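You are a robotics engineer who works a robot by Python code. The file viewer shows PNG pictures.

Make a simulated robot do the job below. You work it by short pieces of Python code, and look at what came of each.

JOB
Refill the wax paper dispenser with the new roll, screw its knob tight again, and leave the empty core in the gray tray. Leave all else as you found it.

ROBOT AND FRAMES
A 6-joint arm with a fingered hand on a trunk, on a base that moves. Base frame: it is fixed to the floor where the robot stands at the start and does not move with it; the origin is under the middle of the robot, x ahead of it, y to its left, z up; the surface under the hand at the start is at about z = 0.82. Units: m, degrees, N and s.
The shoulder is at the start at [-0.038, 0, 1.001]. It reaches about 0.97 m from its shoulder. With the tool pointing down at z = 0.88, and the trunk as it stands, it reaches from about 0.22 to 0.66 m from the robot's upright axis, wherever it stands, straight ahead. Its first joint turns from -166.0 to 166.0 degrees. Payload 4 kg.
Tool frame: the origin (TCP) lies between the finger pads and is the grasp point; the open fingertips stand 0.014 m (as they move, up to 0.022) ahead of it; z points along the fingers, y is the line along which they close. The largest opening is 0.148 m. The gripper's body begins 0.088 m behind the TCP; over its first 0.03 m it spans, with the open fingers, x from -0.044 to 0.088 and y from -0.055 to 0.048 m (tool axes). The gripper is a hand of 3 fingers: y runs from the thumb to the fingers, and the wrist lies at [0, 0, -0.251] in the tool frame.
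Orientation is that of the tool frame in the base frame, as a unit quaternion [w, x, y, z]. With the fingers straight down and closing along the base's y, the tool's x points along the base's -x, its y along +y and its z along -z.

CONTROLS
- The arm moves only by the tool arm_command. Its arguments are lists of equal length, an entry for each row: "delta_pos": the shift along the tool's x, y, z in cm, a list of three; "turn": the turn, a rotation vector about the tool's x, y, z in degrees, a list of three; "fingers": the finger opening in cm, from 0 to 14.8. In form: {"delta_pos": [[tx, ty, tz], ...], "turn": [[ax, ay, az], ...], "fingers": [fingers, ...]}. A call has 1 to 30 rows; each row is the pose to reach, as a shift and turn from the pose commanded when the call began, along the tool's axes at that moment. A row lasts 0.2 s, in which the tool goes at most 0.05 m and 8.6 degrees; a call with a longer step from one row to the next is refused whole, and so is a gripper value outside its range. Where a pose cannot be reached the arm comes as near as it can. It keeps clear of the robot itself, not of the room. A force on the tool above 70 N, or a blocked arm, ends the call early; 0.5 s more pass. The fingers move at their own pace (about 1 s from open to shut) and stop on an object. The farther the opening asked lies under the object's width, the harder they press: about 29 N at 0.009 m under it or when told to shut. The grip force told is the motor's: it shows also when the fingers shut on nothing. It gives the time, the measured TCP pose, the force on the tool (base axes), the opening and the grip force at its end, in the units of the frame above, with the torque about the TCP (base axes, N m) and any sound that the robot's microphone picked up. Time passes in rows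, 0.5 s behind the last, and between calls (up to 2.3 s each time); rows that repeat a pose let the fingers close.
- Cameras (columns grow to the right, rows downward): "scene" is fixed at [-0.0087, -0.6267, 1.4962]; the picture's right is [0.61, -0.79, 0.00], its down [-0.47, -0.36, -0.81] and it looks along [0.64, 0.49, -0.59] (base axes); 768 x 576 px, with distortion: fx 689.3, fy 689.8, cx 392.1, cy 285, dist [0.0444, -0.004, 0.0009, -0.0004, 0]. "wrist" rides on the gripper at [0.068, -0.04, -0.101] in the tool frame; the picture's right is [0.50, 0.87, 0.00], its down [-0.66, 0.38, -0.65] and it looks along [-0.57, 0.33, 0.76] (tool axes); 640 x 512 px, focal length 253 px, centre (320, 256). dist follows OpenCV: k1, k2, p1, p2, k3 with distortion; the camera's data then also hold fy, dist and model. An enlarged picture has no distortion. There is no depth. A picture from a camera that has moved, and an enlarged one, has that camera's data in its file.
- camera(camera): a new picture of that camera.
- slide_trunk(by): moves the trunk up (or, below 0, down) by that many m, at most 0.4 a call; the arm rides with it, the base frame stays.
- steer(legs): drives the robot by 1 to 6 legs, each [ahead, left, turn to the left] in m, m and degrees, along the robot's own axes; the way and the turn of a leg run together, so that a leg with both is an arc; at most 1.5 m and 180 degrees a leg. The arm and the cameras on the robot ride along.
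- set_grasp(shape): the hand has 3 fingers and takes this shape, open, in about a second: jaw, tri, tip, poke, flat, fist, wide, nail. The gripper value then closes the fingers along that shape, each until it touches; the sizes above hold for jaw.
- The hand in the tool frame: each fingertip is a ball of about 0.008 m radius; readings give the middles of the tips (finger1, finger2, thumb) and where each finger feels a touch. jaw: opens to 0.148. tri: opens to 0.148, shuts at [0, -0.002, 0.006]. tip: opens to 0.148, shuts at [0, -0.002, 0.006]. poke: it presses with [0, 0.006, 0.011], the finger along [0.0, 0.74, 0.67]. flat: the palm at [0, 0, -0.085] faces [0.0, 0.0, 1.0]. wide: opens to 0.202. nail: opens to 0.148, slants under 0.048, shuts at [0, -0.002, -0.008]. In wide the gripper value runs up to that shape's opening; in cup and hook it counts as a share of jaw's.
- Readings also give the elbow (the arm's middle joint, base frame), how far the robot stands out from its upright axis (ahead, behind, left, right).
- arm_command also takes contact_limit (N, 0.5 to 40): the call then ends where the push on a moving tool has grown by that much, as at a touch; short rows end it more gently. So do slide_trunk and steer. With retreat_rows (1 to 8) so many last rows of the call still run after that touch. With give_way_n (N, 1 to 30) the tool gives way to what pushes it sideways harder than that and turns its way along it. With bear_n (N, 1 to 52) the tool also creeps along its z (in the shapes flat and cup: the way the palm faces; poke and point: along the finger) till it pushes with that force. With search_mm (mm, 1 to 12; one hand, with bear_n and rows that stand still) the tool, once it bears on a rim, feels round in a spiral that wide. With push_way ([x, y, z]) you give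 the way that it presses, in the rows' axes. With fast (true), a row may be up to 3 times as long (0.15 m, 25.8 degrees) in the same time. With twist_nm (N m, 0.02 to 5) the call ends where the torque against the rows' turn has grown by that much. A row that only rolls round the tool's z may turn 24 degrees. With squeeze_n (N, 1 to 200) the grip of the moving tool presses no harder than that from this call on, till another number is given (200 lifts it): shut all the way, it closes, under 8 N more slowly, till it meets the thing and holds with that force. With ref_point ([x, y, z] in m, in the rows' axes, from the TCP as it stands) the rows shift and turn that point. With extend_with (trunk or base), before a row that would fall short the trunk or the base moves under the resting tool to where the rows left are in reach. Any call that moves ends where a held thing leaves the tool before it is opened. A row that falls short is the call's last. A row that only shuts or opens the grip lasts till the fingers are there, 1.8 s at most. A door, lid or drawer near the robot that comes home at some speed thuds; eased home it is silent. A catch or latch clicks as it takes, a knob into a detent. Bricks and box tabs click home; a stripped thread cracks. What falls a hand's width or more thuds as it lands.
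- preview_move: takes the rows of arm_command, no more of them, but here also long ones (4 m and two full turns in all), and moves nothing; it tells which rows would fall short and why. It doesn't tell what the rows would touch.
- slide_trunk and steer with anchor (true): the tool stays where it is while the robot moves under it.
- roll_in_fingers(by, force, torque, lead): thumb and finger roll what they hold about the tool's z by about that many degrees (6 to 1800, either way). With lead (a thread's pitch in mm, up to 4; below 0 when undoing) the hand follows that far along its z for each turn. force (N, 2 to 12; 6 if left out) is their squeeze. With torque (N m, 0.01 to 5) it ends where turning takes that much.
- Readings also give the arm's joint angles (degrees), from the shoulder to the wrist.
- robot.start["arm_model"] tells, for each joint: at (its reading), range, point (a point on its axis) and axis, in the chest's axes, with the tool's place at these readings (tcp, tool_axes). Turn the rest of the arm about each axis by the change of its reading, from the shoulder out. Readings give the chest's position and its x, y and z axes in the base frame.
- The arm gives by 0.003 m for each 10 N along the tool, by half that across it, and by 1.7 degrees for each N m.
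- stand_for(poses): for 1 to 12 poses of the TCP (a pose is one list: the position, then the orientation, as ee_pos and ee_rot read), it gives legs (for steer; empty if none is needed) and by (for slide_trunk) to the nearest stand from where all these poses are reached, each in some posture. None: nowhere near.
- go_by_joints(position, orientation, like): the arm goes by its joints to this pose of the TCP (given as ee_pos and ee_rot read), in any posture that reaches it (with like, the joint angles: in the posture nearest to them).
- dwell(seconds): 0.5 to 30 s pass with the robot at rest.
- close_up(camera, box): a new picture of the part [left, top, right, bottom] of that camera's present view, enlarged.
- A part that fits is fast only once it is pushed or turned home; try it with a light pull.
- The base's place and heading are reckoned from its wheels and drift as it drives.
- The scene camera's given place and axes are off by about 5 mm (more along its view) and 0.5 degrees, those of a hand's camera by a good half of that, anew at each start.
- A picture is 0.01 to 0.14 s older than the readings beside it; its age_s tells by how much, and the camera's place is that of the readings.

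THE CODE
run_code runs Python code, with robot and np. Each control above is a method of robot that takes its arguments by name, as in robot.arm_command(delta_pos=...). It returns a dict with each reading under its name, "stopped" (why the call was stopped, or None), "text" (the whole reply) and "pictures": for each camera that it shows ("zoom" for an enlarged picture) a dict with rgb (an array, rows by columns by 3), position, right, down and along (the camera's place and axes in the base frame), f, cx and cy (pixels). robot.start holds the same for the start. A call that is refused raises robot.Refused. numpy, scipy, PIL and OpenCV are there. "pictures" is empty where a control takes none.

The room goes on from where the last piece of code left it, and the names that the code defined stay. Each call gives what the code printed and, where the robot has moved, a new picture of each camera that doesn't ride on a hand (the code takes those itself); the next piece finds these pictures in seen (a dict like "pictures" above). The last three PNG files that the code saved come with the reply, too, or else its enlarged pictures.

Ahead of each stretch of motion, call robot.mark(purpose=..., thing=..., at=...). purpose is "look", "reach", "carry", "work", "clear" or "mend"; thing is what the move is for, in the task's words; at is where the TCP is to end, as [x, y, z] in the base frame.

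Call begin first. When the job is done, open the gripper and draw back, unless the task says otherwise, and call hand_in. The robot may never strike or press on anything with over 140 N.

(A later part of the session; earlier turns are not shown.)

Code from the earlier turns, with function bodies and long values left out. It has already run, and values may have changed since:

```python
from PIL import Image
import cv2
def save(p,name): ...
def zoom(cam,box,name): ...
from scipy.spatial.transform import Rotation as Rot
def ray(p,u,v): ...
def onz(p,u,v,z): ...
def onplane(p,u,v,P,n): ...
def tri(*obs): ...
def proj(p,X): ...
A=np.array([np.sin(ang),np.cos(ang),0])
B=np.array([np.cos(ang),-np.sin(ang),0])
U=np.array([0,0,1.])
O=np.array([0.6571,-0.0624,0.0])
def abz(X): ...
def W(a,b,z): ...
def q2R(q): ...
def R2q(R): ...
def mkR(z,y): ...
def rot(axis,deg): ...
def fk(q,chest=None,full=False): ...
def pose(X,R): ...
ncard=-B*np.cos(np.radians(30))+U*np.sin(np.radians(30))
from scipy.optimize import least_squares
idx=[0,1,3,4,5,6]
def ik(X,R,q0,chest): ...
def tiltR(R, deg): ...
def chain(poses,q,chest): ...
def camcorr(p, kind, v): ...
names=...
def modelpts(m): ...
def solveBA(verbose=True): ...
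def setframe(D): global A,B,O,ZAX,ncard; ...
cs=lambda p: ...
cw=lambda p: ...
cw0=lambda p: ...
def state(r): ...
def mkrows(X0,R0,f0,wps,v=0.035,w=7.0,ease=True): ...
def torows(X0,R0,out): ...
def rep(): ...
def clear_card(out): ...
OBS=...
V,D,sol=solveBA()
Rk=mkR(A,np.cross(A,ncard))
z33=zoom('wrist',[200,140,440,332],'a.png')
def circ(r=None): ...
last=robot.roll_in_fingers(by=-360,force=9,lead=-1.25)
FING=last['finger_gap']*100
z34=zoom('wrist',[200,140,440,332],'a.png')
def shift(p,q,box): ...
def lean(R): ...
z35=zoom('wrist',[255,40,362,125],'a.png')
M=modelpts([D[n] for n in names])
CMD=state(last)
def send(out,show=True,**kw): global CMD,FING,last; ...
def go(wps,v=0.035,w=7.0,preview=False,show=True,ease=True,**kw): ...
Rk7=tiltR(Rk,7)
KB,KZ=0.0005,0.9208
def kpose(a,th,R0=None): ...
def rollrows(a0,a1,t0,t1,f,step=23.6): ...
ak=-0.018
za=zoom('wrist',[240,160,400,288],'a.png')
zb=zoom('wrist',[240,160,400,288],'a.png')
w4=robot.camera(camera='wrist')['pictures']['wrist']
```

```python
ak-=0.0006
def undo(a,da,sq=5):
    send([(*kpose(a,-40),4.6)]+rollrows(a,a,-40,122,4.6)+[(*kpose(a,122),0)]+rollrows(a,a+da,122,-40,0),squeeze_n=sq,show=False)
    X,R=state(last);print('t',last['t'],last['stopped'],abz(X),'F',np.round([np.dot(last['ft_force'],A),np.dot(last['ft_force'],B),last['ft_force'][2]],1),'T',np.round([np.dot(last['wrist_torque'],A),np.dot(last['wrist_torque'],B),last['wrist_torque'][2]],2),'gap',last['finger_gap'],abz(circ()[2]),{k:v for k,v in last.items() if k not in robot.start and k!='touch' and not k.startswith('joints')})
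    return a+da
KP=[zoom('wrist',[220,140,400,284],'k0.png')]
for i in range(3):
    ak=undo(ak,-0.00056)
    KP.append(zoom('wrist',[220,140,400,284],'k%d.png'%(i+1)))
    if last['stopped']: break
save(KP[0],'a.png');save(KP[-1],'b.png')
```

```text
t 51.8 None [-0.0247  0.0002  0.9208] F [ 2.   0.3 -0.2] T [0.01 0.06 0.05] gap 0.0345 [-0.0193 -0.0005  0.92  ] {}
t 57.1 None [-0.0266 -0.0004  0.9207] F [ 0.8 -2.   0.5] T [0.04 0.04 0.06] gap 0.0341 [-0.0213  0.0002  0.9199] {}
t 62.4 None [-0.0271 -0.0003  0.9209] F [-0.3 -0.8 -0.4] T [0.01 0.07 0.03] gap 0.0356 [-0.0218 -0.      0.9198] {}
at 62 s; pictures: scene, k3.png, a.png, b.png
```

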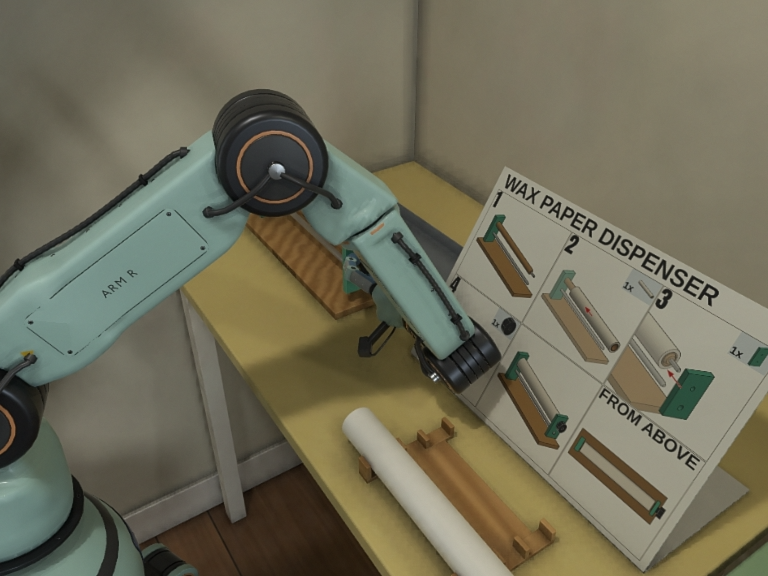

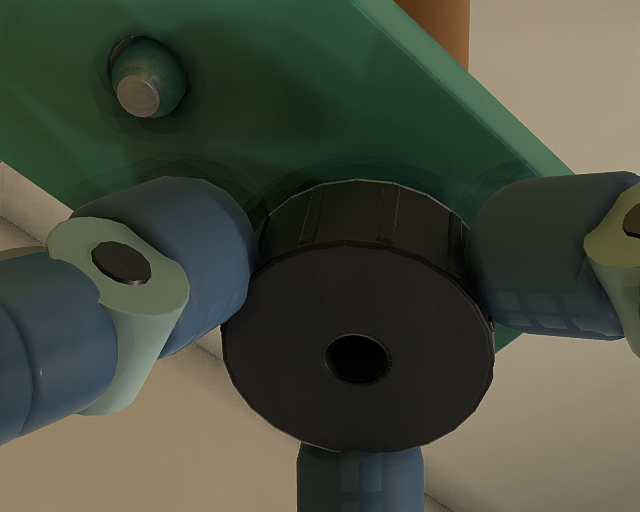

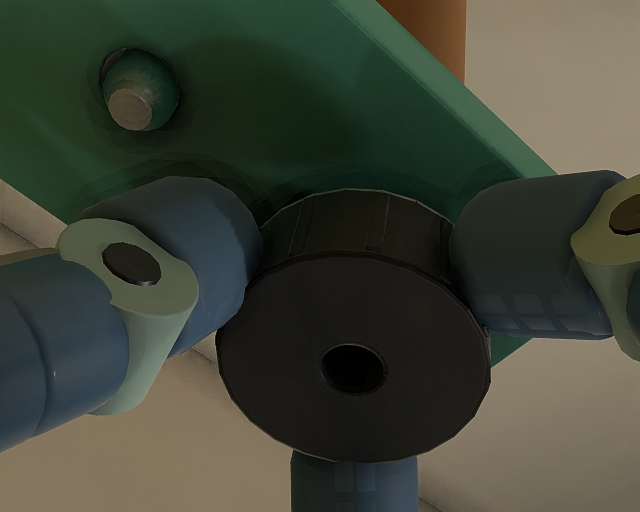

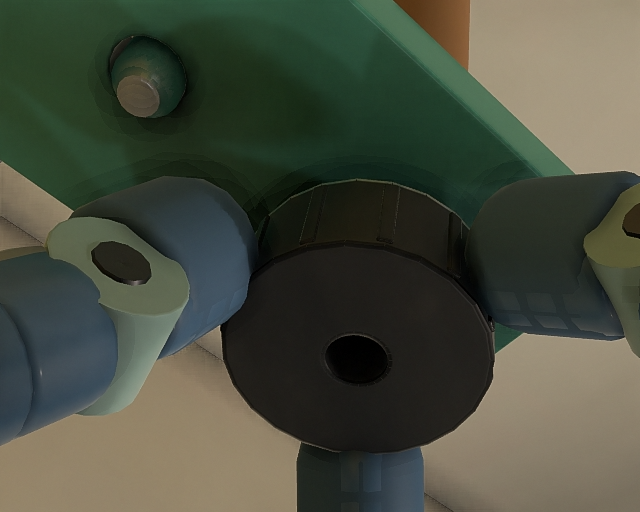

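```python
def knob_a(z,rod,hole):
    c=cw(z);Xr=onplane(c,*rod,W(D['arod'],0,0),A);sh=W(D['arod'],0.0,D['zrod'])-Xr
    c=dict(c);c['position']=c['position']+sh
    s=least_squares(lambda a:proj(c,W(a[0],0,0.920))-hole,[-0.025]);return round(s.x[0],4),s.fun.round(1),abz(O+sh)
print(knob_a(KP[0],(131,109),(353,368)));print(knob_a(KP[3],(138,96),(357,359)))
print(knob_a(za,(448,428),(340,334)),knob_a(zb,(66,43),(317,334)))
ims=[cv2.convertScaleAbs(k['rgb'][20:420,60:520],alpha=2.0) for k in KP]
Image.fromarray(np.vstack([np.hstack(ims[:2]),np.hstack(ims[2:])])).save('a.png')
```

```text
(np.float64(-0.024), array([2.6, 0.4]), array([-0.    ,  0.0007,  0.0004]))
(np.float64(-0.0258), array([0.3, 0. ]), array([-0.    , -0.0006,  0.0012]))
(np.float64(-0.0251), array([-1.5,  0.3]), array([ 0.    ,  0.0003, -0.0029])) (np.float64(-0.0239), array([1.7, 0.3]), array([-0.    ,  0.0005,  0.0005]))
at 62 s; pictures: a.png
```

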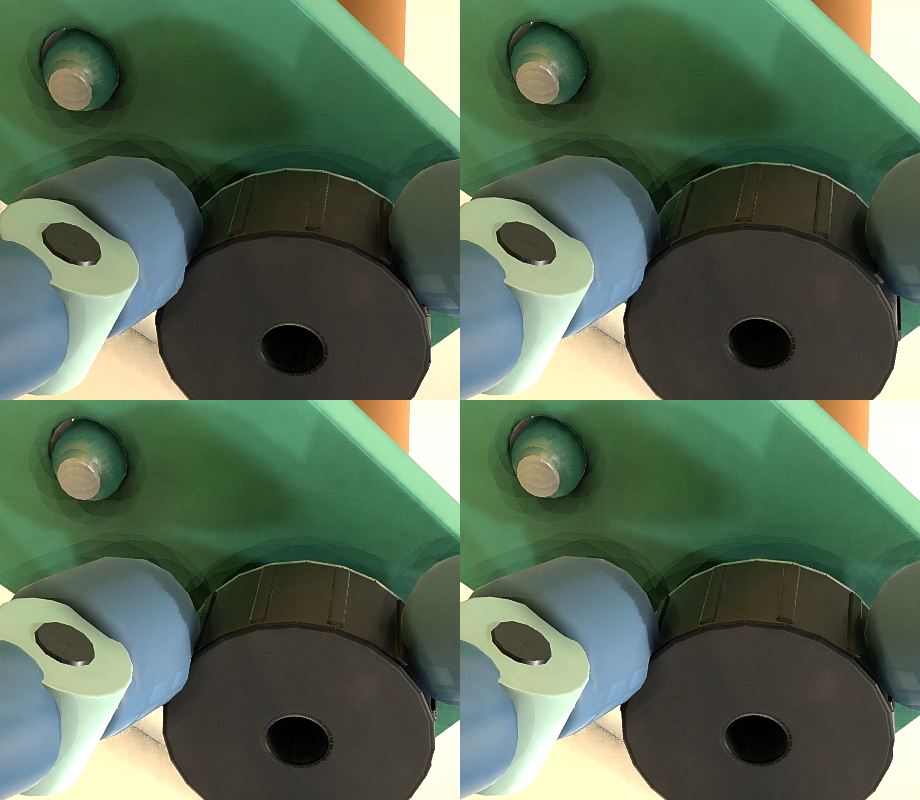

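```python
gray=lambda z:cv2.cvtColor(z['rgb'],cv2.COLOR_RGB2GRAY).astype(np.float32)
def track(ref,uv,z,h=30,s=70):
    u,v=int(round(uv[0])),int(round(uv[1]));t=gray(ref)[v-h:v+h+1,u-h:u+h+1];g=gray(z)
    x0,y0=max(0,u-h-s),max(0,v-h-s);m=cv2.matchTemplate(g[y0:v+h+s+1,x0:u+h+s+1],t,cv2.TM_CCOEFF_NORMED);_,mx,_,(i,j)=cv2.minMaxLoc(m)
    dx=dy=0
    if 0<i<m.shape[1]-1 and 0<j<m.shape[0]-1:
        dx=0.5*(m[j,i-1]-m[j,i+1])/(m[j,i-1]-2*mx+m[j,i+1]);dy=0.5*(m[j-1,i]-m[j+1,i])/(m[j-1,i]-2*mx+m[j+1,i])
    return (x0+i+h+dx+uv[0]-u,y0+j+h+dy+uv[1]-v),mx
def meas(z):
    r,m1=track(KP[3],(138,96),z,h=26);h,m2=track(KP[3],(357,359),z,h=42)
    a,res,sh=knob_a(z,r,h);return a,res,round(m1,2),round(m2,2)
for k in KP: print(meas(k))
def undo(a,sq=5,pull=0.0015):
    da=-0.00056
    send([(*kpose(a,-40),4.6)]+rollrows(a,a,-40,122,4.6)+[(*kpose(a,122),0)]+rollrows(a,a+da,122,-40,0)+[(*kpose(a+da-pull,-40),0)],squeeze_n=sq,show=False)
    X,R=state(last);KP.append(zoom('wrist',[220,140,400,284],'k.png'));m=meas(KP[-1])
    print('t',last['t'],last['stopped'],abz(X),'F',np.round([np.dot(last['ft_force'],A),np.dot(last['ft_force'],B),last['ft_force'][2]],1),'T',np.round([np.dot(last['wrist_torque'],A),np.dot(last['wrist_torque'],B),last['wrist_torque'][2]],2),'gap',last['finger_gap'],m,{k:v for k,v in last.items() if k not in robot.start and k!='touch' and not k.startswith('joints')})
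    return a+da,m
prev=meas(KP[-1])[0]
for i in range(4):
    ak,m=undo(ak)
    if last['stopped'] or abs(m[0]-prev+0.00056)>0.00055 or min(m[2:])<0.8: break
    prev=m[0]
```

```text
(np.float64(-0.0241), array([1.6, 0.2]), 0.97, 0.97)
(np.float64(-0.0249), array([0.9, 0.1]), 0.96, 0.97)
(np.float64(-0.0258), array([-0.3, -0.1]), 0.97, 0.97)
(np.float64(-0.0258), array([0.3, 0. ]), 1.0, 1.0)
t 67.6 None [-0.0282 -0.0012  0.9204] F [ 1.5 -0.3 -0.4] T [0.04 0.05 0.07] gap 0.0347 (np.float64(-0.0263), array([3.1, 0.5]), 0.97, 0.98) {}
t 71.9 None [-0.0278 -0.0015  0.9201] F [ 1.3 -1.6  0. ] T [0.04 0.06 0.06] gap 0.0335 (np.float64(-0.0268), array([2.9, 0.5]), 0.98, 0.96) {}
t 76.8 None [-0.0302 -0.001   0.9208] F [-0.4 -2.1 -0.6] T [0.01 0.06 0.04] gap 0.0306 (np.float64(-0.0292), array([-13.3,  -2.2]), 0.95, 0.93) {}
at 77 s; pictures: scene, k.png
```

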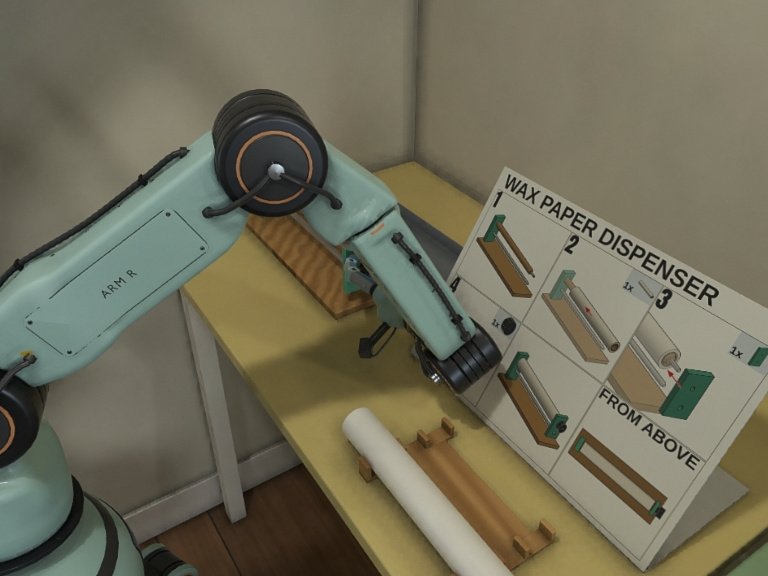

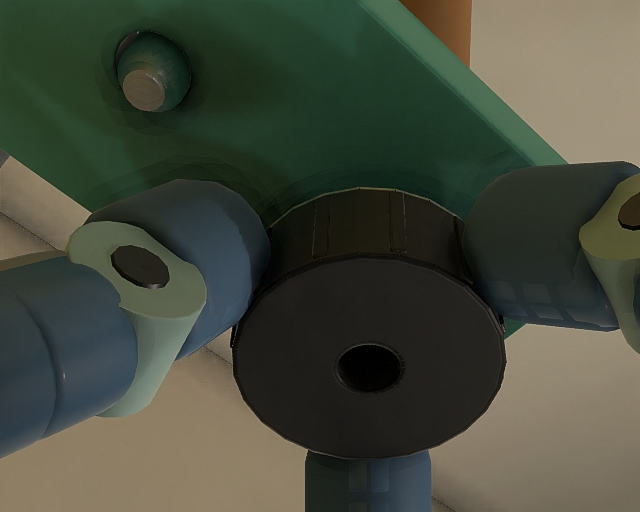

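```python
rep();print(circ(),abz(circ()[2]))
X,R=state(last)
for t in last['fingertips']: print(abz(X+R@np.array(t)))
for t in last['touch']: print('touch',abz(X+R@np.array(t)))
zk=zoom('wrist',[260,170,380,285],'a.png')
Image.fromarray(cv2.convertScaleAbs(zk['rgb'],alpha=1.8)).save('a.png')
zs=zoom('scene',[320,230,416,330],'b.png')
```

```text
t 76.8 stop None abz [-0.0302 -0.001   0.9208] F(a,b,z) [-0.4 -2.1 -0.6] T [0.01 0.06 0.04] gap 0.0306 gf 5.0 q [37.7, 40.3, 0.0, 100.7, 81.2, 98.8, -161.9]
   tips [[0.0225, 0.0108, 0.0058], [-0.0211, 0.0129, 0.0054], [0.0002, -0.024, 0.0068]] {'touch': [[0.0169, 0.0087, 0.0059], [-0.0157, 0.0087, 0.0059], [0.0003, -0.018, 0.0073]], "joints allow a turn about the tool's z of": [330.0, -10.0]}
(array([0.0002, 0.0006, 0.006 ]), np.float64(0.024572676364514916), array([ 0.658, -0.083,  0.921])) [-0.0242 -0.0006  0.921 ]
[-0.0216 -0.0243  0.9271]
[-0.0258  0.0181  0.9369]
[-0.0253  0.0036  0.8968]
touch [-0.0221 -0.0184  0.926 ]
touch [-0.0251  0.0135  0.9318]
touch [-0.0243  0.0025  0.9026]
at 77 s; pictures: a.png, b.png
```

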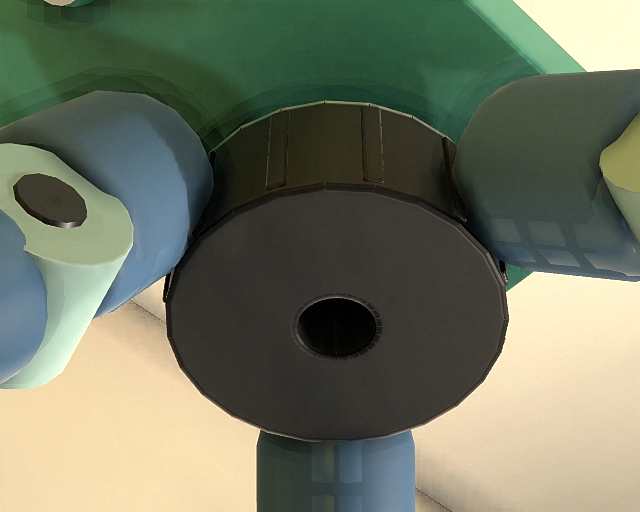

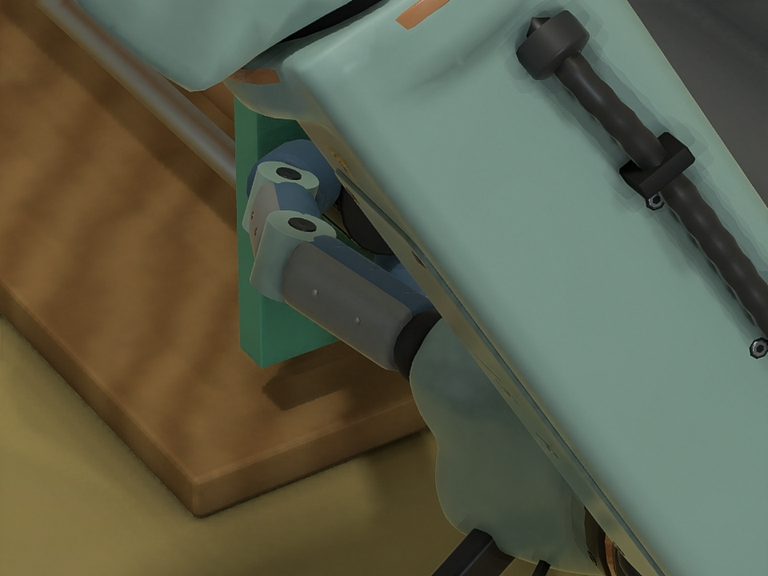

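```python
Xc,Rc=CMD;KOFF=(Xc.copy(),Rc.copy())
robot.mark(purpose='carry',thing='dispenser knob',at=[float(c) for c in Xc-0.014*A])
go([(Xc-0.014*A,Rc,0)],v=0.004,contact_limit=4,ease=False)
zk2=zoom('wrist',[220,140,400,284],'a.png')
```

```text
t 78.1 stop None abz [-0.0456 -0.0013  0.9206] F(a,b,z) [ 0.3 -0.2 -0.3] T [ 0.006  0.019 -0.06 ] gap 0.0316 gf 4.4 q [39.2, 41.0, 0.0, 99.5, 80.1, 99.9, -161.6]
   tips [[0.0225, 0.0117, 0.0064], [-0.0217, 0.0126, 0.006], [0.0002, -0.0237, 0.006]] {'touch': [[0.0156, 0.009, 0.0064], [-0.0168, 0.0083, 0.0064], [0.0, -0.0167, 0.006]], "joints allow a turn about the tool's z of": [330.0, -10.0]}
at 78 s; pictures: scene, a.png
```

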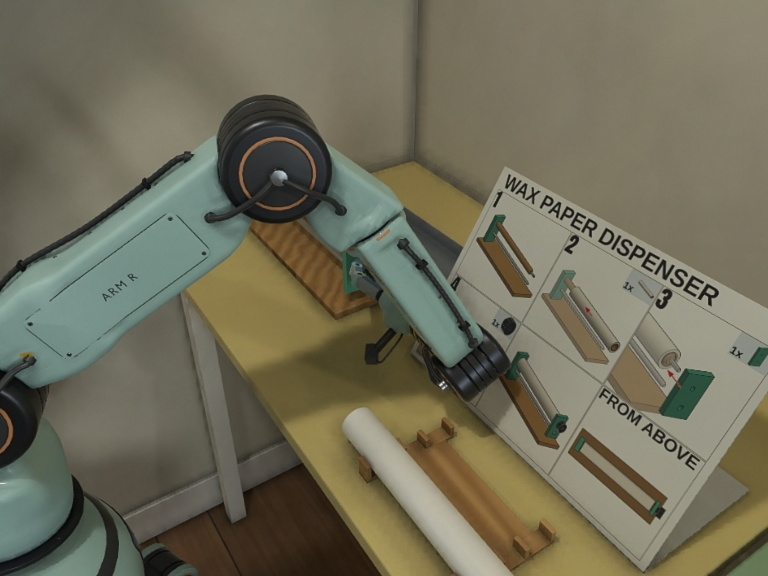

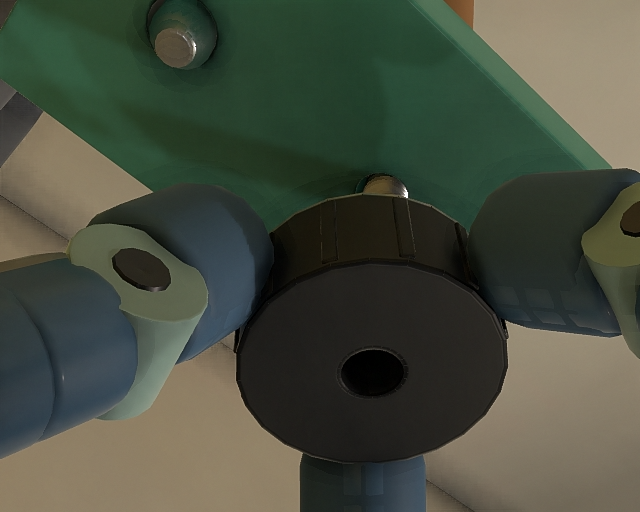

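```python
from scipy.ndimage import map_coordinates,gaussian_filter
def projN(p,Xs):
    d=np.array(Xs)-p['position'];zc=d@p['along'];return np.c_[p['cx']+p['f']*(d@p['right'])/zc,p['cy']+p['f']*(d@p['down'])/zc]
def edgefit(views,x0,curves,iters=(8,5,3,2),prior=None,draw='a.png',gain=1.6,xs=0.001):
    """curves(x,i)-> list of (N,3) polylines for view i"""
    G=[gaussian_filter(np.sqrt(z['rgb'].astype(float)),(1,1,0)) for z in views];x=np.array(x0,float)
    for s in iters:
        tg=[]
        for i,z in enumerate(views):
            for j,cv in enumerate(curves(x,i)):
                uv=projN(z,cv);t=np.gradient(uv,axis=0);t/=np.linalg.norm(t,axis=1)[:,None];n=np.c_[-t[:,1],t[:,0]]
                ds=np.arange(-s-1,s+1.01,0.5);Q=uv[:,None,:]+ds[None,:,None]*n[:,None,:]
                pr=np.stack([map_coordinates(G[i][...,c],[Q[...,1],Q[...,0]],order=1,mode='nearest') for c in range(3)],-1)
                g=np.linalg.norm(pr[:,4:]-pr[:,:-4],axis=-1);k=g.argmax(1);ok=(g.max(1)>0.25)&(uv[:,0]>3)&(uv[:,1]>3)&(uv[:,0]<z['rgb'].shape[1]-4)&(uv[:,1]<z['rgb'].shape[0]-4)
                tg.append((i,j,uv+ds[2:-2][k][:,None]*n,n,ok))
        def f(x):
            cc=[curves(x,i) for i in range(len(views))];r=[(((projN(views[i],cc[i][j])-p)*n).sum(1))[ok] for i,j,p,n,ok in tg]
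            if prior is not None: r.append(prior(x))
            return np.concatenate(r)
        so=least_squares(f,x,loss='soft_l1',f_scale=0.7,x_scale=xs);x=so.x
    ims=[]
    for i,z in enumerate(views):
        im=cv2.convertScaleAbs(z['rgb'],alpha=gain).copy()
        for cv in curves(x,i):
            for u,v in projN(z,cv): cv2.circle(im,(int(round(u)),int(round(v))),1,(255,0,0),-1)
        ims.append(im)
    h=max(i.shape[0] for i in ims);Image.fromarray(np.hstack([np.pad(i,((0,h-i.shape[0]),(0,0),(0,0))) for i in ims])).save(draw)
    return x,float(np.median(np.abs(so.fun)))
def toolcam(z,r=None):
    X,R=state(r or last);c=cw(z);q=dict(c);q['position']=R.T@(c['position']-X)
    for k in('right','down','along'): q[k]=R.T@c[k]
    return q
def arc(c,ax,rad,e1,a0,a1,n=30):
    ax=ax/np.linalg.norm(ax);e1=e1-ax*(e1@ax);e1/=np.linalg.norm(e1);e2=np.cross(ax,e1);t=np.radians(np.linspace(a0,a1,n))
    return c+rad*(np.outer(np.cos(t),e1)+np.outer(np.sin(t),e2))
ecam=np.array([0.068,-0.04,0])
def kcurves(x,i):
    c=x[:3];ax=np.array([x[3],x[4],1.]);ax/=np.linalg.norm(ax)
    return [arc(c+0.0006*ax,ax,0.0189,ecam,-35,35,15),arc(c+0.0006*ax,ax,0.0189,ecam,95,265,35),arc(c+x[5]*ax,ax,0.0189,ecam,-35,35,15),arc(c,ax,0.0045,ecam,0,350,24)]
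tk=toolcam(zk2)
c0=onplane(tk,373,372,np.array([0,0,0.0]),np.array([0,0,1.]));print(c0)
xk,e=edgefit([tk],np.r_[c0,0,0,0.014],kcurves,iters=(10,6,4,2),gain=2.5);print(xk,e,np.degrees(xk[3:5]),circ()[0])
X,R=state(last);print('stud axis in tool',np.degrees((R.T@A)[:2]))
```

```text
[ 0.001  -0.0001  0.    ]
[-0.0016  0.0014  0.0027  0.0473 -0.0771  0.0163] 0.6381225527638821 [ 2.7126 -4.4156] [0.0002 0.001  0.0061]
stud axis in tool [5.4014 4.3924]
at 78 s; pictures: a.png
```

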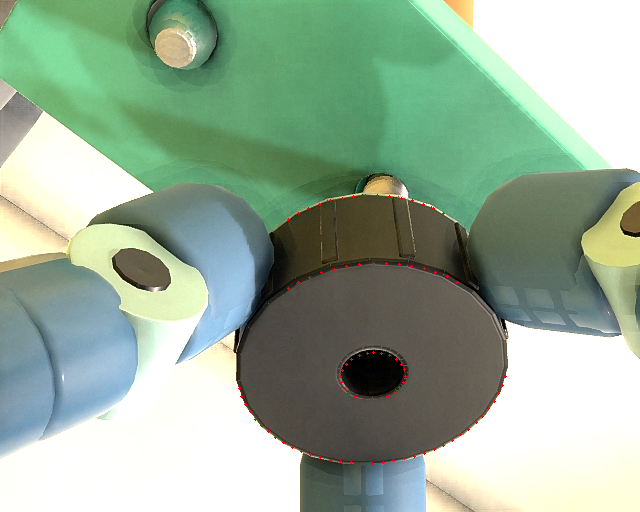

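```python
Rd=mkR(-U,A)
kax=np.array([0.035,-0.05,1]);kax/=np.linalg.norm(kax)
Rkd=Rd@Rot.align_vectors([[0,0,1]],[kax])[0].as_matrix();print(Rkd@kax)
KS=W(-0.045,-0.125,0.82)
def sl(Ra,Rb,s): return Rot.from_rotvec(s*Rot.from_matrix(Rb@Ra.T).as_rotvec()).as_matrix()@Ra
Xc,Rc=CMD
wp=[(Xc-0.004*A+0.025*ncard,sl(Rc,Rkd,0.06),0),(W(-0.048,-0.085,0.935),sl(Rc,Rkd,0.5),0),(KS+0.075*U,sl(Rc,Rkd,0.92),0),(KS+0.037*U,Rkd,0)]
def check(out):
    ch=(last['chest position'],last['chest axes']);q=np.array(last['joint angles'])
    dd=lambda p:round((p-W(0,-0.003,0.82))@ncard,3)
    for x,rr,f in out:
        q,e=ik(x,rr,q,ch);_,_,pp=fk(q,ch,True);cam=x+rr@np.array([0.072,-0.042,-0.11])
        print(abz(x).round(3),np.round(q[idx]),round(e,1),'f',round(f,1),'cam',abz(cam).round(3),dd(cam),'body',dd(x-0.11*rr[:,2]),'wrist',dd(pp[5]))
out=go(wp,preview=True);check(out)
```

```text
[-0.  0. -1.]
14 rows; every row is in reach
fingertips at the last pose, as now bent (base frame): [[0.517, -0.044, 0.851], [0.558, -0.059, 0.853], [0.526, -0.085, 0.85]]
[-0.047 -0.018  0.932] [  40.   36.  104.   77.   97. -161.] 0.0 f 0.0 cam [-0.155 -0.094  0.893] 0.115 body 0.086 wrist 0.109
[-0.047 -0.035  0.934] [  41.   31.  108.   74.   92. -161.] 0.0 f 0.0 cam [-0.159 -0.112  0.908] 0.138 body 0.109 wrist 0.139
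[-0.048 -0.049  0.934] [  41.   26.  111.   71.   87. -159.] 0.0 f 0.0 cam [-0.161 -0.126  0.922] 0.158 body 0.126 wrist 0.165
[-0.048 -0.06   0.935] [  41.   22.  114.   68.   82. -156.] 0.0 f 0.0 cam [-0.161 -0.138  0.936] 0.175 body 0.142 wrist 0.187
[-0.048 -0.069  0.935] [  40.   17.  116.   65.   77. -153.] 0.0 f 0.0 cam [-0.16  -0.148  0.95 ] 0.191 body 0.155 wrist 0.207
[-0.048 -0.078  0.935] [  39.   13.  117.   61.   72. -149.] 0.0 f 0.0 cam [-0.157 -0.157  0.964] 0.205 body 0.167 wrist 0.225
[-0.048 -0.086  0.935] [  37.    9.  119.   56.   67. -144.] 0.0 f 0.0 cam [-0.153 -0.166  0.977] 0.22 body 0.179 wrist 0.242
[-0.048 -0.096  0.933] [  34.    6.  120.   51.   62. -139.] 0.0 f 0.0 cam [-0.146 -0.176  0.987] 0.233 body 0.19 wrist 0.257
[-0.047 -0.106  0.928] [  31.    3.  122.   46.   57. -132.] 0.0 f 0.0 cam [-0.139 -0.185  0.994] 0.245 body 0.199 wrist 0.269
[-0.046 -0.115  0.921] [  27.    1.  123.   39.   52. -125.] 0.0 f 0.0 cam [-0.129 -0.194  0.998] 0.254 body 0.204 wrist 0.278
[-0.045 -0.121  0.911] [  23.   -1.  124.   31.   47. -115.] 0.0 f 0.0 cam [-0.119 -0.2    0.998] 0.259 body 0.207 wrist 0.281
[-0.045 -0.125  0.899] [  18.   -0.  125.   22.   44. -105.] 0.0 f 0.0 cam [-0.108 -0.202  0.994] 0.26 body 0.204 wrist 0.279
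[-0.045 -0.125  0.874] [ 14.   2. 125.  12.  40. -94.] 0.0 f 0.0 cam [-0.097 -0.201  0.977] 0.25 body 0.191 wrist 0.266
[-0.045 -0.125  0.857] [ 12.   4. 125.   8.  37. -89.] 0.0 f 0.0 cam [-0.092 -0.201  0.962] 0.242 body 0.182 wrist 0.257
at 78 s; pictures: scene
```

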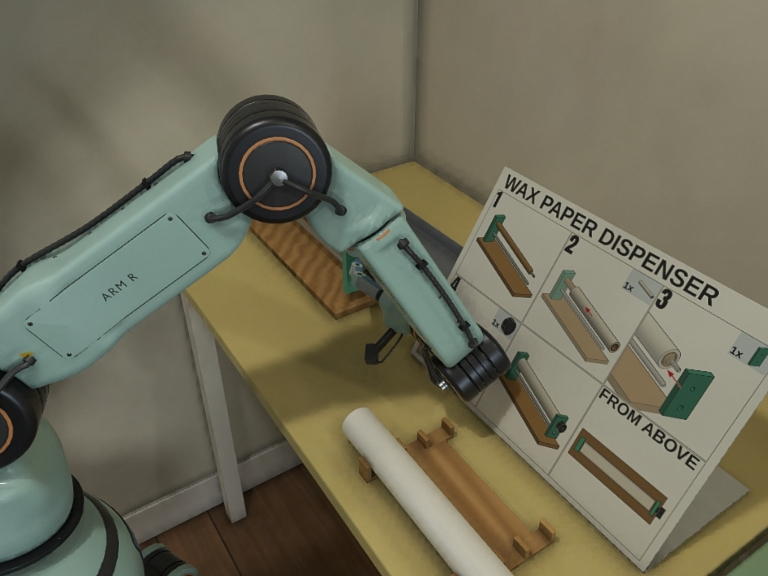

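```python
robot.mark(purpose='carry',thing='dispenser knob',at=[float(c) for c in KS+0.025*U])
wp=[(Xc-0.004*A+0.001*ncard,Rc,0),(Xc-0.006*A+0.025*ncard,sl(Rc,Rkd,0.06),0)]+wp[1:]
out=[wp[0]]+mkrows(wp[0][0],wp[0][1],0,wp[1:])
send(out)
if last['stopped'] is None:
    go([(KS+0.018*U,Rkd,0)],v=0.004,contact_limit=2,ease=False)
za=zoom('scene',[270,300,398,396],'a.png')
zb=zoom('wrist',[220,140,420,300],'b.png')
```

```text
t 81.6 stop None abz [-0.045  -0.1254  0.8567] F(a,b,z) [-0.4  0.  -0.2] T [-0.013 -0.006  0.   ] gap 0.0327 gf 3.3 q [11.7, 4.3, 0.0, 125.5, 7.8, 37.0, -88.7]
   tips [[0.0214, 0.0119, 0.0059], [-0.0217, 0.0126, 0.006], [0.0002, -0.0237, 0.006]] {'touch': [[0.0162, 0.009, 0.0061], [-0.0168, 0.0088, 0.0059], [-0.0003, -0.0171, 0.006]], "joints allow a turn about the tool's z of": [260.0, -80.0]}
t 83.2 stop stopped in row 5: the force on the tool changed by as much as was asked; the commanded pose now lies on the row's line, as far along as the tool got abz [-0.0461 -0.1252  0.8428] F(a,b,z) [-0.1  0.3  1.8] T [-0.038  0.045  0.   ] gap 0.0328 gf 3.7 q [11.7, 6.0, 0.0, 126.1, 8.3, 34.6, -89.2]
   tips [[0.0221, 0.012, 0.0058], [-0.0215, 0.0126, 0.006], [0.0002, -0.0237, 0.006]] {'touch': [[0.0155, 0.009, 0.0057], [-0.0169, 0.0088, 0.0064], [-0.0006, -0.0176, 0.006]], "joints allow a turn about the tool's z of": [260.0, -80.0], 'stopped in row 5': "the force on the tool changed by as much as was asked; the commanded pose now lies on the row's line, as far along as the tool got"}
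at 83 s; pictures: scene, a.png, b.png
```

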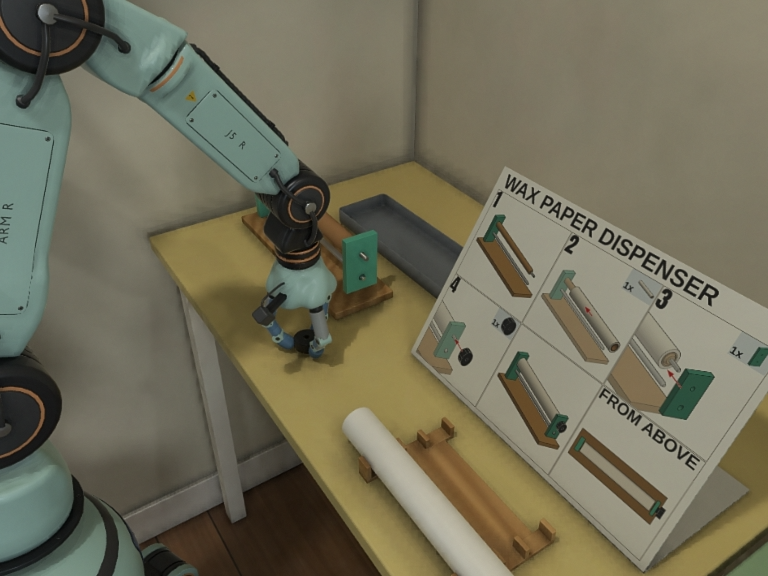

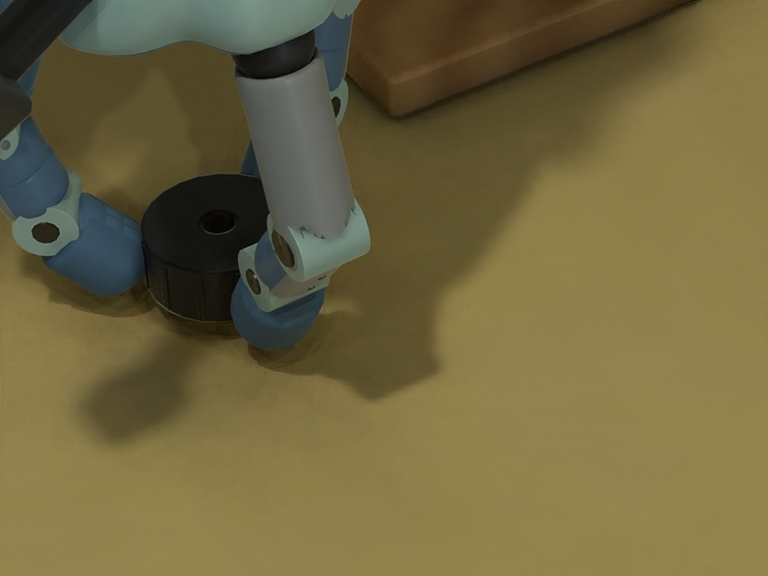

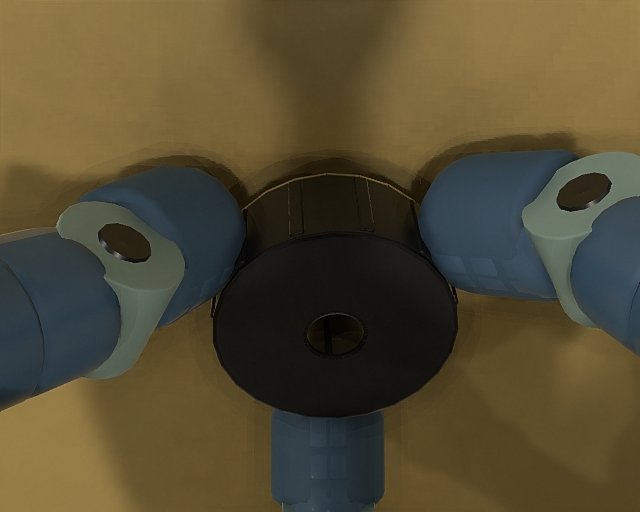

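```python
zs1=zoom('scene',[320,215,410,325],'b.png')
KDOWN=(CMD[0].copy(),CMD[1].copy());KC_table=circ()[2]
Xc,Rc=CMD
robot.mark(purpose='clear',thing='dispenser knob',at=[float(c) for c in Xc+0.03*U])
send([(Xc+0.0004*U,Rc,4.8),(Xc+0.002*U,Rc,5.2),(Xc+0.018*U,Rc,5.2)],show=False)
Xp=W(0.0075,0,0.975)
robot.mark(purpose='reach',thing='dispenser end plate',at=[float(c) for c in Xp])
go([(W(-0.04,-0.115,0.93),sl(Rc,Rd,0.5),5),(W(-0.012,-0.06,0.985),Rd,4.6),(Xp,Rd,4.2)])
w5=robot.camera(camera='wrist')['pictures']['wrist'];save(w5,'a.png')
zc=zoom('scene',[270,300,398,396],'c.png')
```

```text
t 87.0 stop None abz [ 0.0076 -0.0007  0.9765] F(a,b,z) [ 0.4 -0.6 -0.7] T [-0.01  -0.028  0.   ] gap 0.0427 gf 0.1 q [6.7, 13.8, 0.0, 87.5, 1.5, 67.4, -78.1]
   tips [[0.0249, 0.0148, 0.0059], [-0.0242, 0.0138, 0.0052], [0.0002, -0.029, 0.0057]] {"joints allow a turn about the tool's z of": [250.0, -90.0]}
at 87 s; pictures: scene, b.png, a.png, c.png
```

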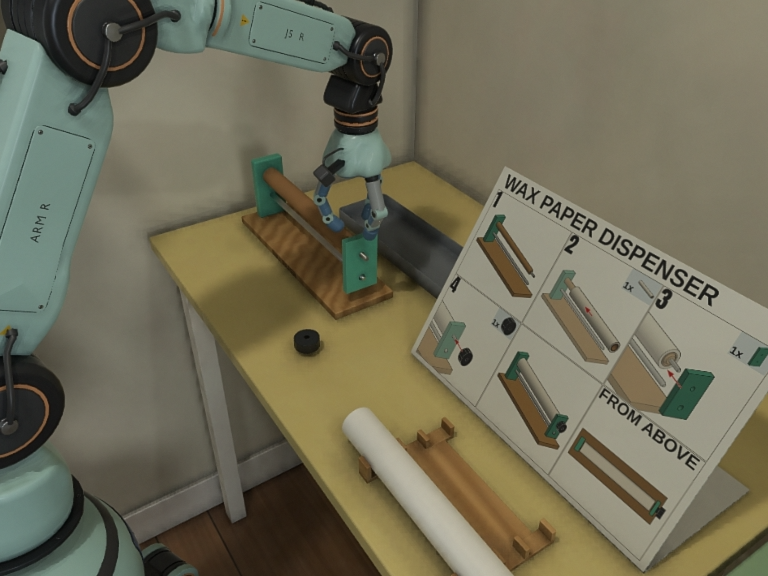

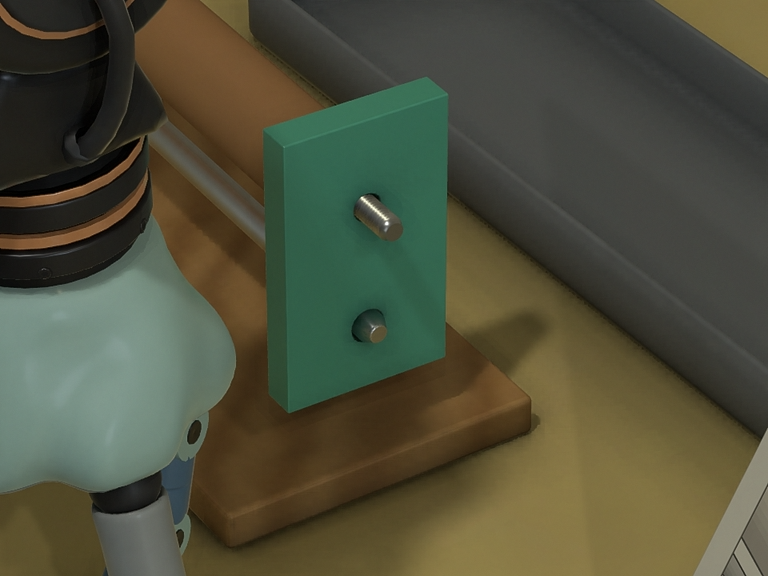

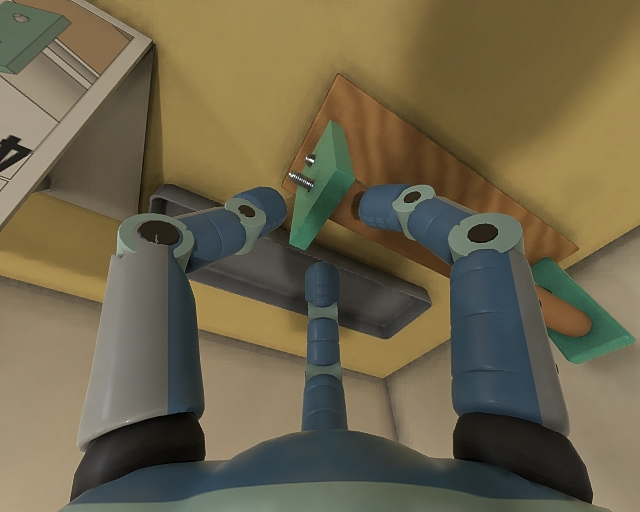

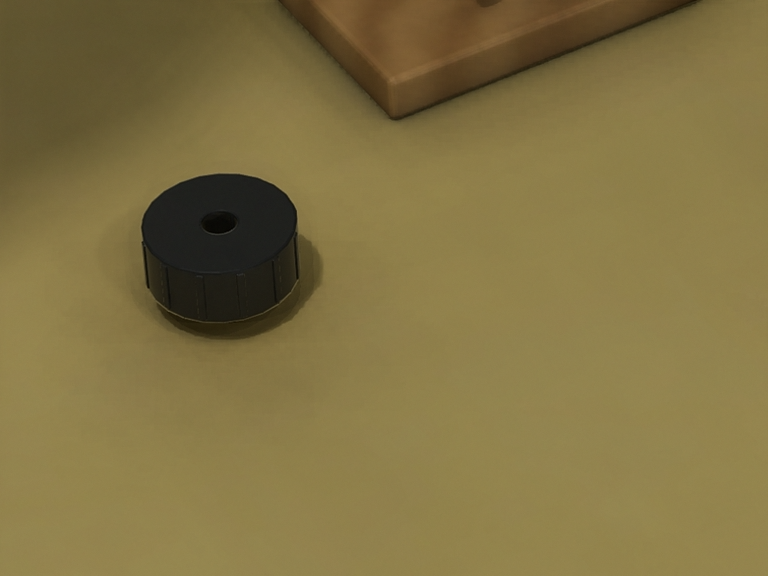

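```python
z40=zoom('wrist',[240,105,430,257],'a.png')
z41=zoom('wrist',[510,235,640,375],'b.png')
z42=zoom('wrist',[130,150,450,360],'c.png')
M=modelpts([D[n] for n in names])
for k in ('tfl','tbl','tfr','tbr','bfl','bbl','rodtip'): print(k,proj(cw(z40),M[k]))
print(proj(cw(z41),M['post_tfl']),proj(cw(z41),M['post_tfr']))
```

```text
tfl [323.358 219.272]
tbl [387.0236 255.5537]
tfr [165.1947 469.9688]
tbr [220.0462 493.2473]
bfl [304.1653  52.7257]
bbl [345.9965  79.5182]
rodtip [222.9204 183.6554]
[594.6672 376.2247] [381.4362 461.5472]
at 87 s; pictures: a.png, b.png, c.png
```

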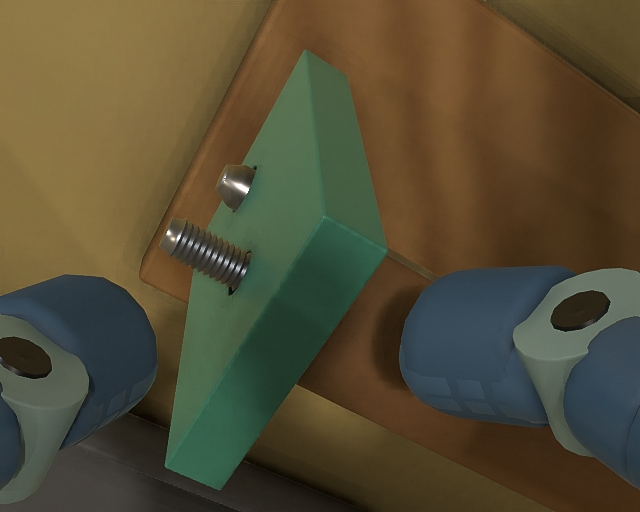

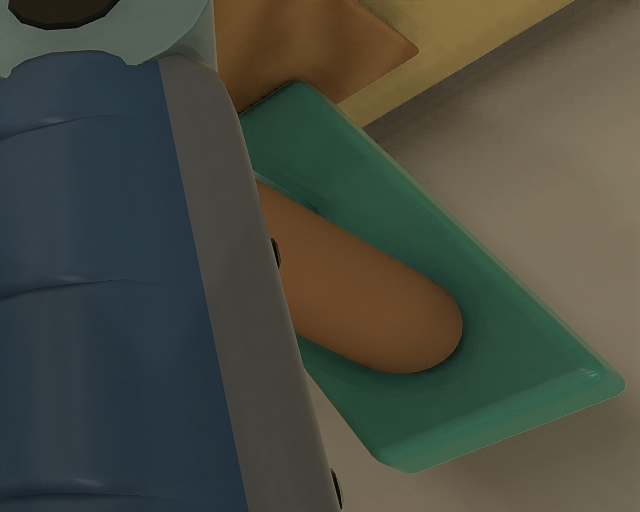

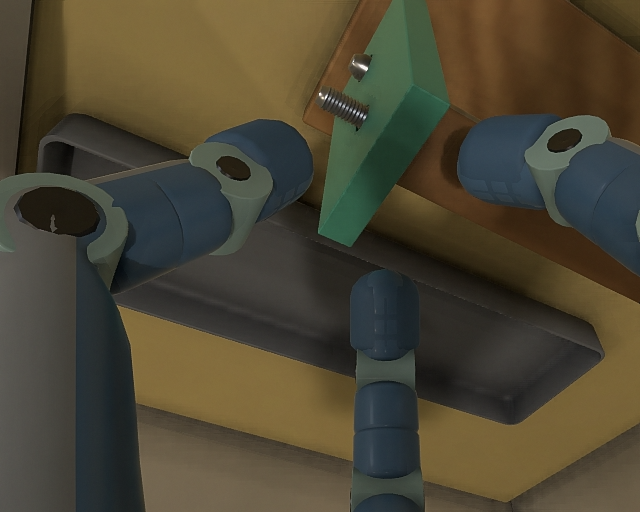

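```python
OBS+=[(z40,'w',k,uv,2.0) for k,uv in {'tfl':(325,216),'tbl':(387,251),'tfr':(165,466),'tbr':(220,490),'bfl':(306,50),'bbl':(346,76)}.items()]
OBS+=[(z40,'w','rodtip',(221,181),3),(z41,'w','post_tfl',(597,374),4),(z41,'w','post_tfr',(384,459),4)]
OBS+=[(z34,'w','tfl',(490,81),3),(z34,'w','tfr',(445,297),3),(z35,'w','post_tfl',(533,143),4),(z35,'w','post_tfr',(522,392),4),(z35,'w','rodroot',(238,265),4)]
V,D,sol=solveBA();setframe(D)
STUD,e=tri((cs(zs1),392,231),(cw(z40),166,235));print('stud',abz(STUD),e)
RODT,e=tri((cs(zs1),378,333),(cw(z40),221,181));print('rod',abz(RODT),e)
Rd=mkR(-U,A)
Xg=W(0.0075,0.0003,D['ztop']-0.0085+0.006)
robot.mark(purpose='reach',thing='dispenser end plate',at=[float(c) for c in Xg])
go([(Xg,Rd,3.8)],v=0.012)
send([(Xg,Rd,0)],squeeze_n=8)
print(last['text'])
z43=zoom('wrist',[220,110,420,300],'a.png')
```

```text
rms 0.7130728800138164
cam [ 0.0036  0.0002  0.0019  0.0001  0.004  -0.0038 -0.0029 -0.0011  0.005  -0.0014  0.0022  0.0098  0.0048  0.0003  0.0042]
ox 0.6664 +- 0.001
oy -0.0605 +- 0.0002
ang 18.8325 +- 0.1003
ztop 0.949 +- 0.0003
w 0.0551 +- 0.0002
h 0.0932 +- 0.0004
t 0.0114 +- 0.0001
zrod 0.8782 +- 0.0008
arod -0.0057 +- 0.0005
zax 0.9198 +- 0.0005
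aknob -0.0239 +- 0.0003
L 0.3174 +- 0.0014
zpost 0.9489 +- 0.0007
wpost 0.0509 +- 0.0006
zbase 0.8322 +- 0.001
wbase 0.108 +- 0.001
abase -0.0068 +- 0.0005
roll 0.9484 +- 0.0979
stud [-0.0159 -0.001   0.9205] [0.3, 0.3]
rod [-0.0059 -0.0005  0.8783] [0.2, 0.2]
t 88.2 stop None abz [0.0068 0.0008 0.9468] F(a,b,z) [0.  0.9 0.2] T [0.016 0.016 0.01 ] gap 0.0375 gf 0.0 q [6.7, 15.2, 0.0, 90.3, 1.6, 63.0, -78.2]
   tips [[0.023, 0.013, 0.0066], [-0.0226, 0.0141, 0.0061], [-0.0002, -0.0275, 0.0059]] {"joints allow a turn about the tool's z of": [250.0, -90.0]}
t 89.5 stop None abz [0.0074 0.0009 0.9474] F(a,b,z) [1.4 1.7 1.2] T [-0.066  0.054 -0.03 ] gap 0.0136 gf 3.2 q [6.7, 15.2, 0.0, 90.3, 1.6, 63.1, -78.2]
   tips [[0.0133, 0.0083, 0.0057], [-0.0112, 0.0076, 0.0068], [0.0002, -0.0178, 0.0074]] {'mean force': [0.04, 0.17, 0.12], 'touch': [None, [-0.0085, 0.007, 0.013], [-0.0001, -0.0119, 0.0058]], "joints allow a turn about the tool's z of": [250.0, -90.0]}
t: 89.5
ee_pos: [0.6696, -0.0538, 0.9474]
ee_rot: [0.001, 0.165, 0.986, 0.001]
ft_force: [2.1, 0.8, 1.2]
mean force: [0.04, 0.17, 0.12]
wrist_torque: [0.03, -0.08, -0.03]
finger_gap: 0.0136
grasp_force: 3.2
shape: tip
fingertips: [[0.0133, 0.0083, 0.0057], [-0.0112, 0.0076, 0.0068], [0.0002, -0.0178, 0.0074]]
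touch: [-, [-0.0085, 0.007, 0.013], [-0.0001, -0.0119, 0.0058]]
joint angles: [6.7, 15.2, 0.0, 90.3, 1.6, 63.1, -78.2]
elbow: [0.3458, -0.0159, 1.3195]
joints allow a turn about the tool's z of: [250.0, -90.0]
trunk travel left (down, up): [-0.15, 0.167]
robot x, y, heading: [0.1801, 0.0035, 0.0]
stands out: [0.542, 0.316, 0.34, 0.26]
chest position: [0.1148, 0.0014, 1.0065]
chest axes: [[0.9806, 0.0025, -0.1961], [-0.0025, 1.0, 0.0], [0.1961, 0.0005, 0.9806]]
at 90 s; pictures: scene, a.png
```

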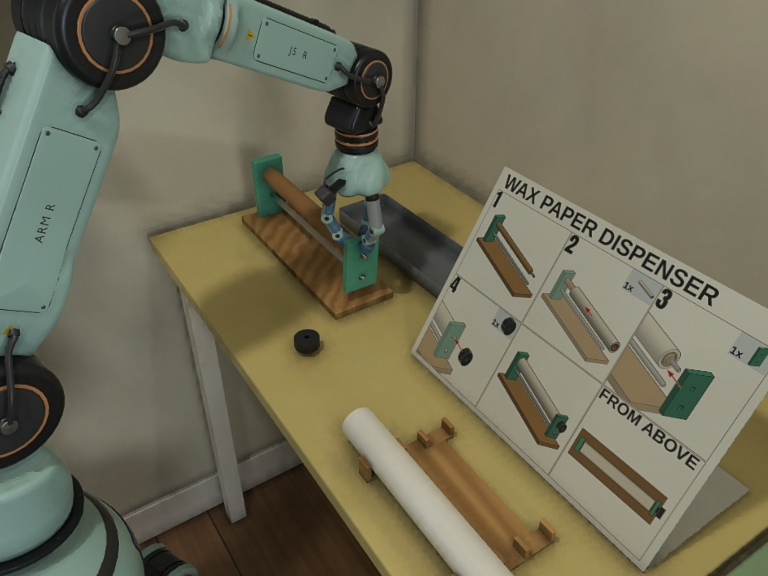

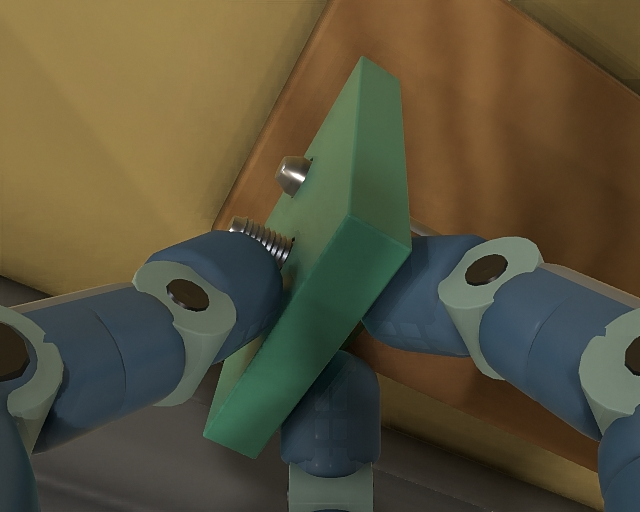

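```python
PW,PH,PT=0.0551,0.0932,0.0114
PL={'tfl':(0,-PW/2,0),'tbl':(PT,-PW/2,0),'tfr':(0,PW/2,0),'tbr':(PT,PW/2,0),'bfl':(0,-PW/2,-PH),'bbl':(PT,-PW/2,-PH),'bfr':(0,PW/2,-PH),'bbr':(PT,PW/2,-PH)}
def plateP(x,p):  # x: a,b,z of top front centre, rotation vector about (A,B,U)
    Rr=Rot.from_rotvec(x[3]*A+x[4]*B+x[5]*U).as_matrix()
    return W(*x[:3])+Rr@(p[0]*A+p[1]*B+p[2]*U)
def fitplate(obs,x0):
    s=least_squares(lambda x:np.concatenate([proj(c,plateP(x,PL[k]))-uv for c,k,uv in obs]),x0,x_scale=0.001)
    return s.x,np.abs(s.fun).max()
def pshow(x): return np.r_[x[:3],np.degrees(x[3:6])]
c=cw(z40);xp0,e=fitplate([(c,k,uv) for k,uv in {'tfl':(325,216),'tbl':(387,251),'tfr':(165,466),'tbr':(220,490),'bfl':(306,50),'bbl':(346,76)}.items()],[0,0,0.949,0,0,0]);print(pshow(xp0),e)
c=cw(z43);xp,e=fitplate([(c,k,uv) for k,uv in {'tfl':(349,216),'tbl':(411,248),'tfr':(204,436),'tbr':(257,458),'bfl':(363,57),'bbl':(401,81)}.items()],[0,0,0.949,0,0,0]);print(pshow(xp),e)
robot.mark(purpose='work',thing='dispenser end plate',at=[float(c) for c in Xg-0.03*A])
send([(Xg-0.003*A+0.0003*U,Rd,0),(Xg-0.006*A+0.0006*U,Rd,0),(Xg-0.009*A+0.0006*U,Rd,0)],squeeze_n=12,contact_limit=6)
z44=zoom('wrist',[220,110,420,300],'a.png')
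zs=zoom('scene',[320,215,410,325],'b.png')
```

```text
[-0.0001  0.0002  0.9491  1.0371  0.0541 -0.2699] 0.7823393950965851
[-0.0059  0.0012  0.9479  0.9618  4.9437 -0.0726] 1.9534707798129318
t 90.8 stop stopped in row 3: the force on the tool changed by as much as was asked; the commanded pose now lies on the row's line, as far along as the tool got abz [0.0033 0.001  0.9472] F(a,b,z) [ 3.2 -0.1  0.1] T [-0.009  0.066 -0.01 ] gap 0.0129 gf 12.2 q [7.3, 15.1, 0.0, 90.6, 1.8, 62.9, -78.9]
   tips [[0.0066, 0.0084, 0.0045], [-0.0049, 0.0076, 0.0042], [0.0003, -0.0154, 0.0056]] {'touch': [[0.0044, 0.0038, 0.0048], [-0.0027, 0.0043, 0.0051], [-0.0004, -0.01, 0.0042]], "joints allow a turn about the tool's z of": [250.0, -90.0], 'stopped in row 3': "the force on the tool changed by as much as was asked; the commanded pose now lies on the row's line, as far along as the tool got"}
at 91 s; pictures: scene, a.png, b.png
```

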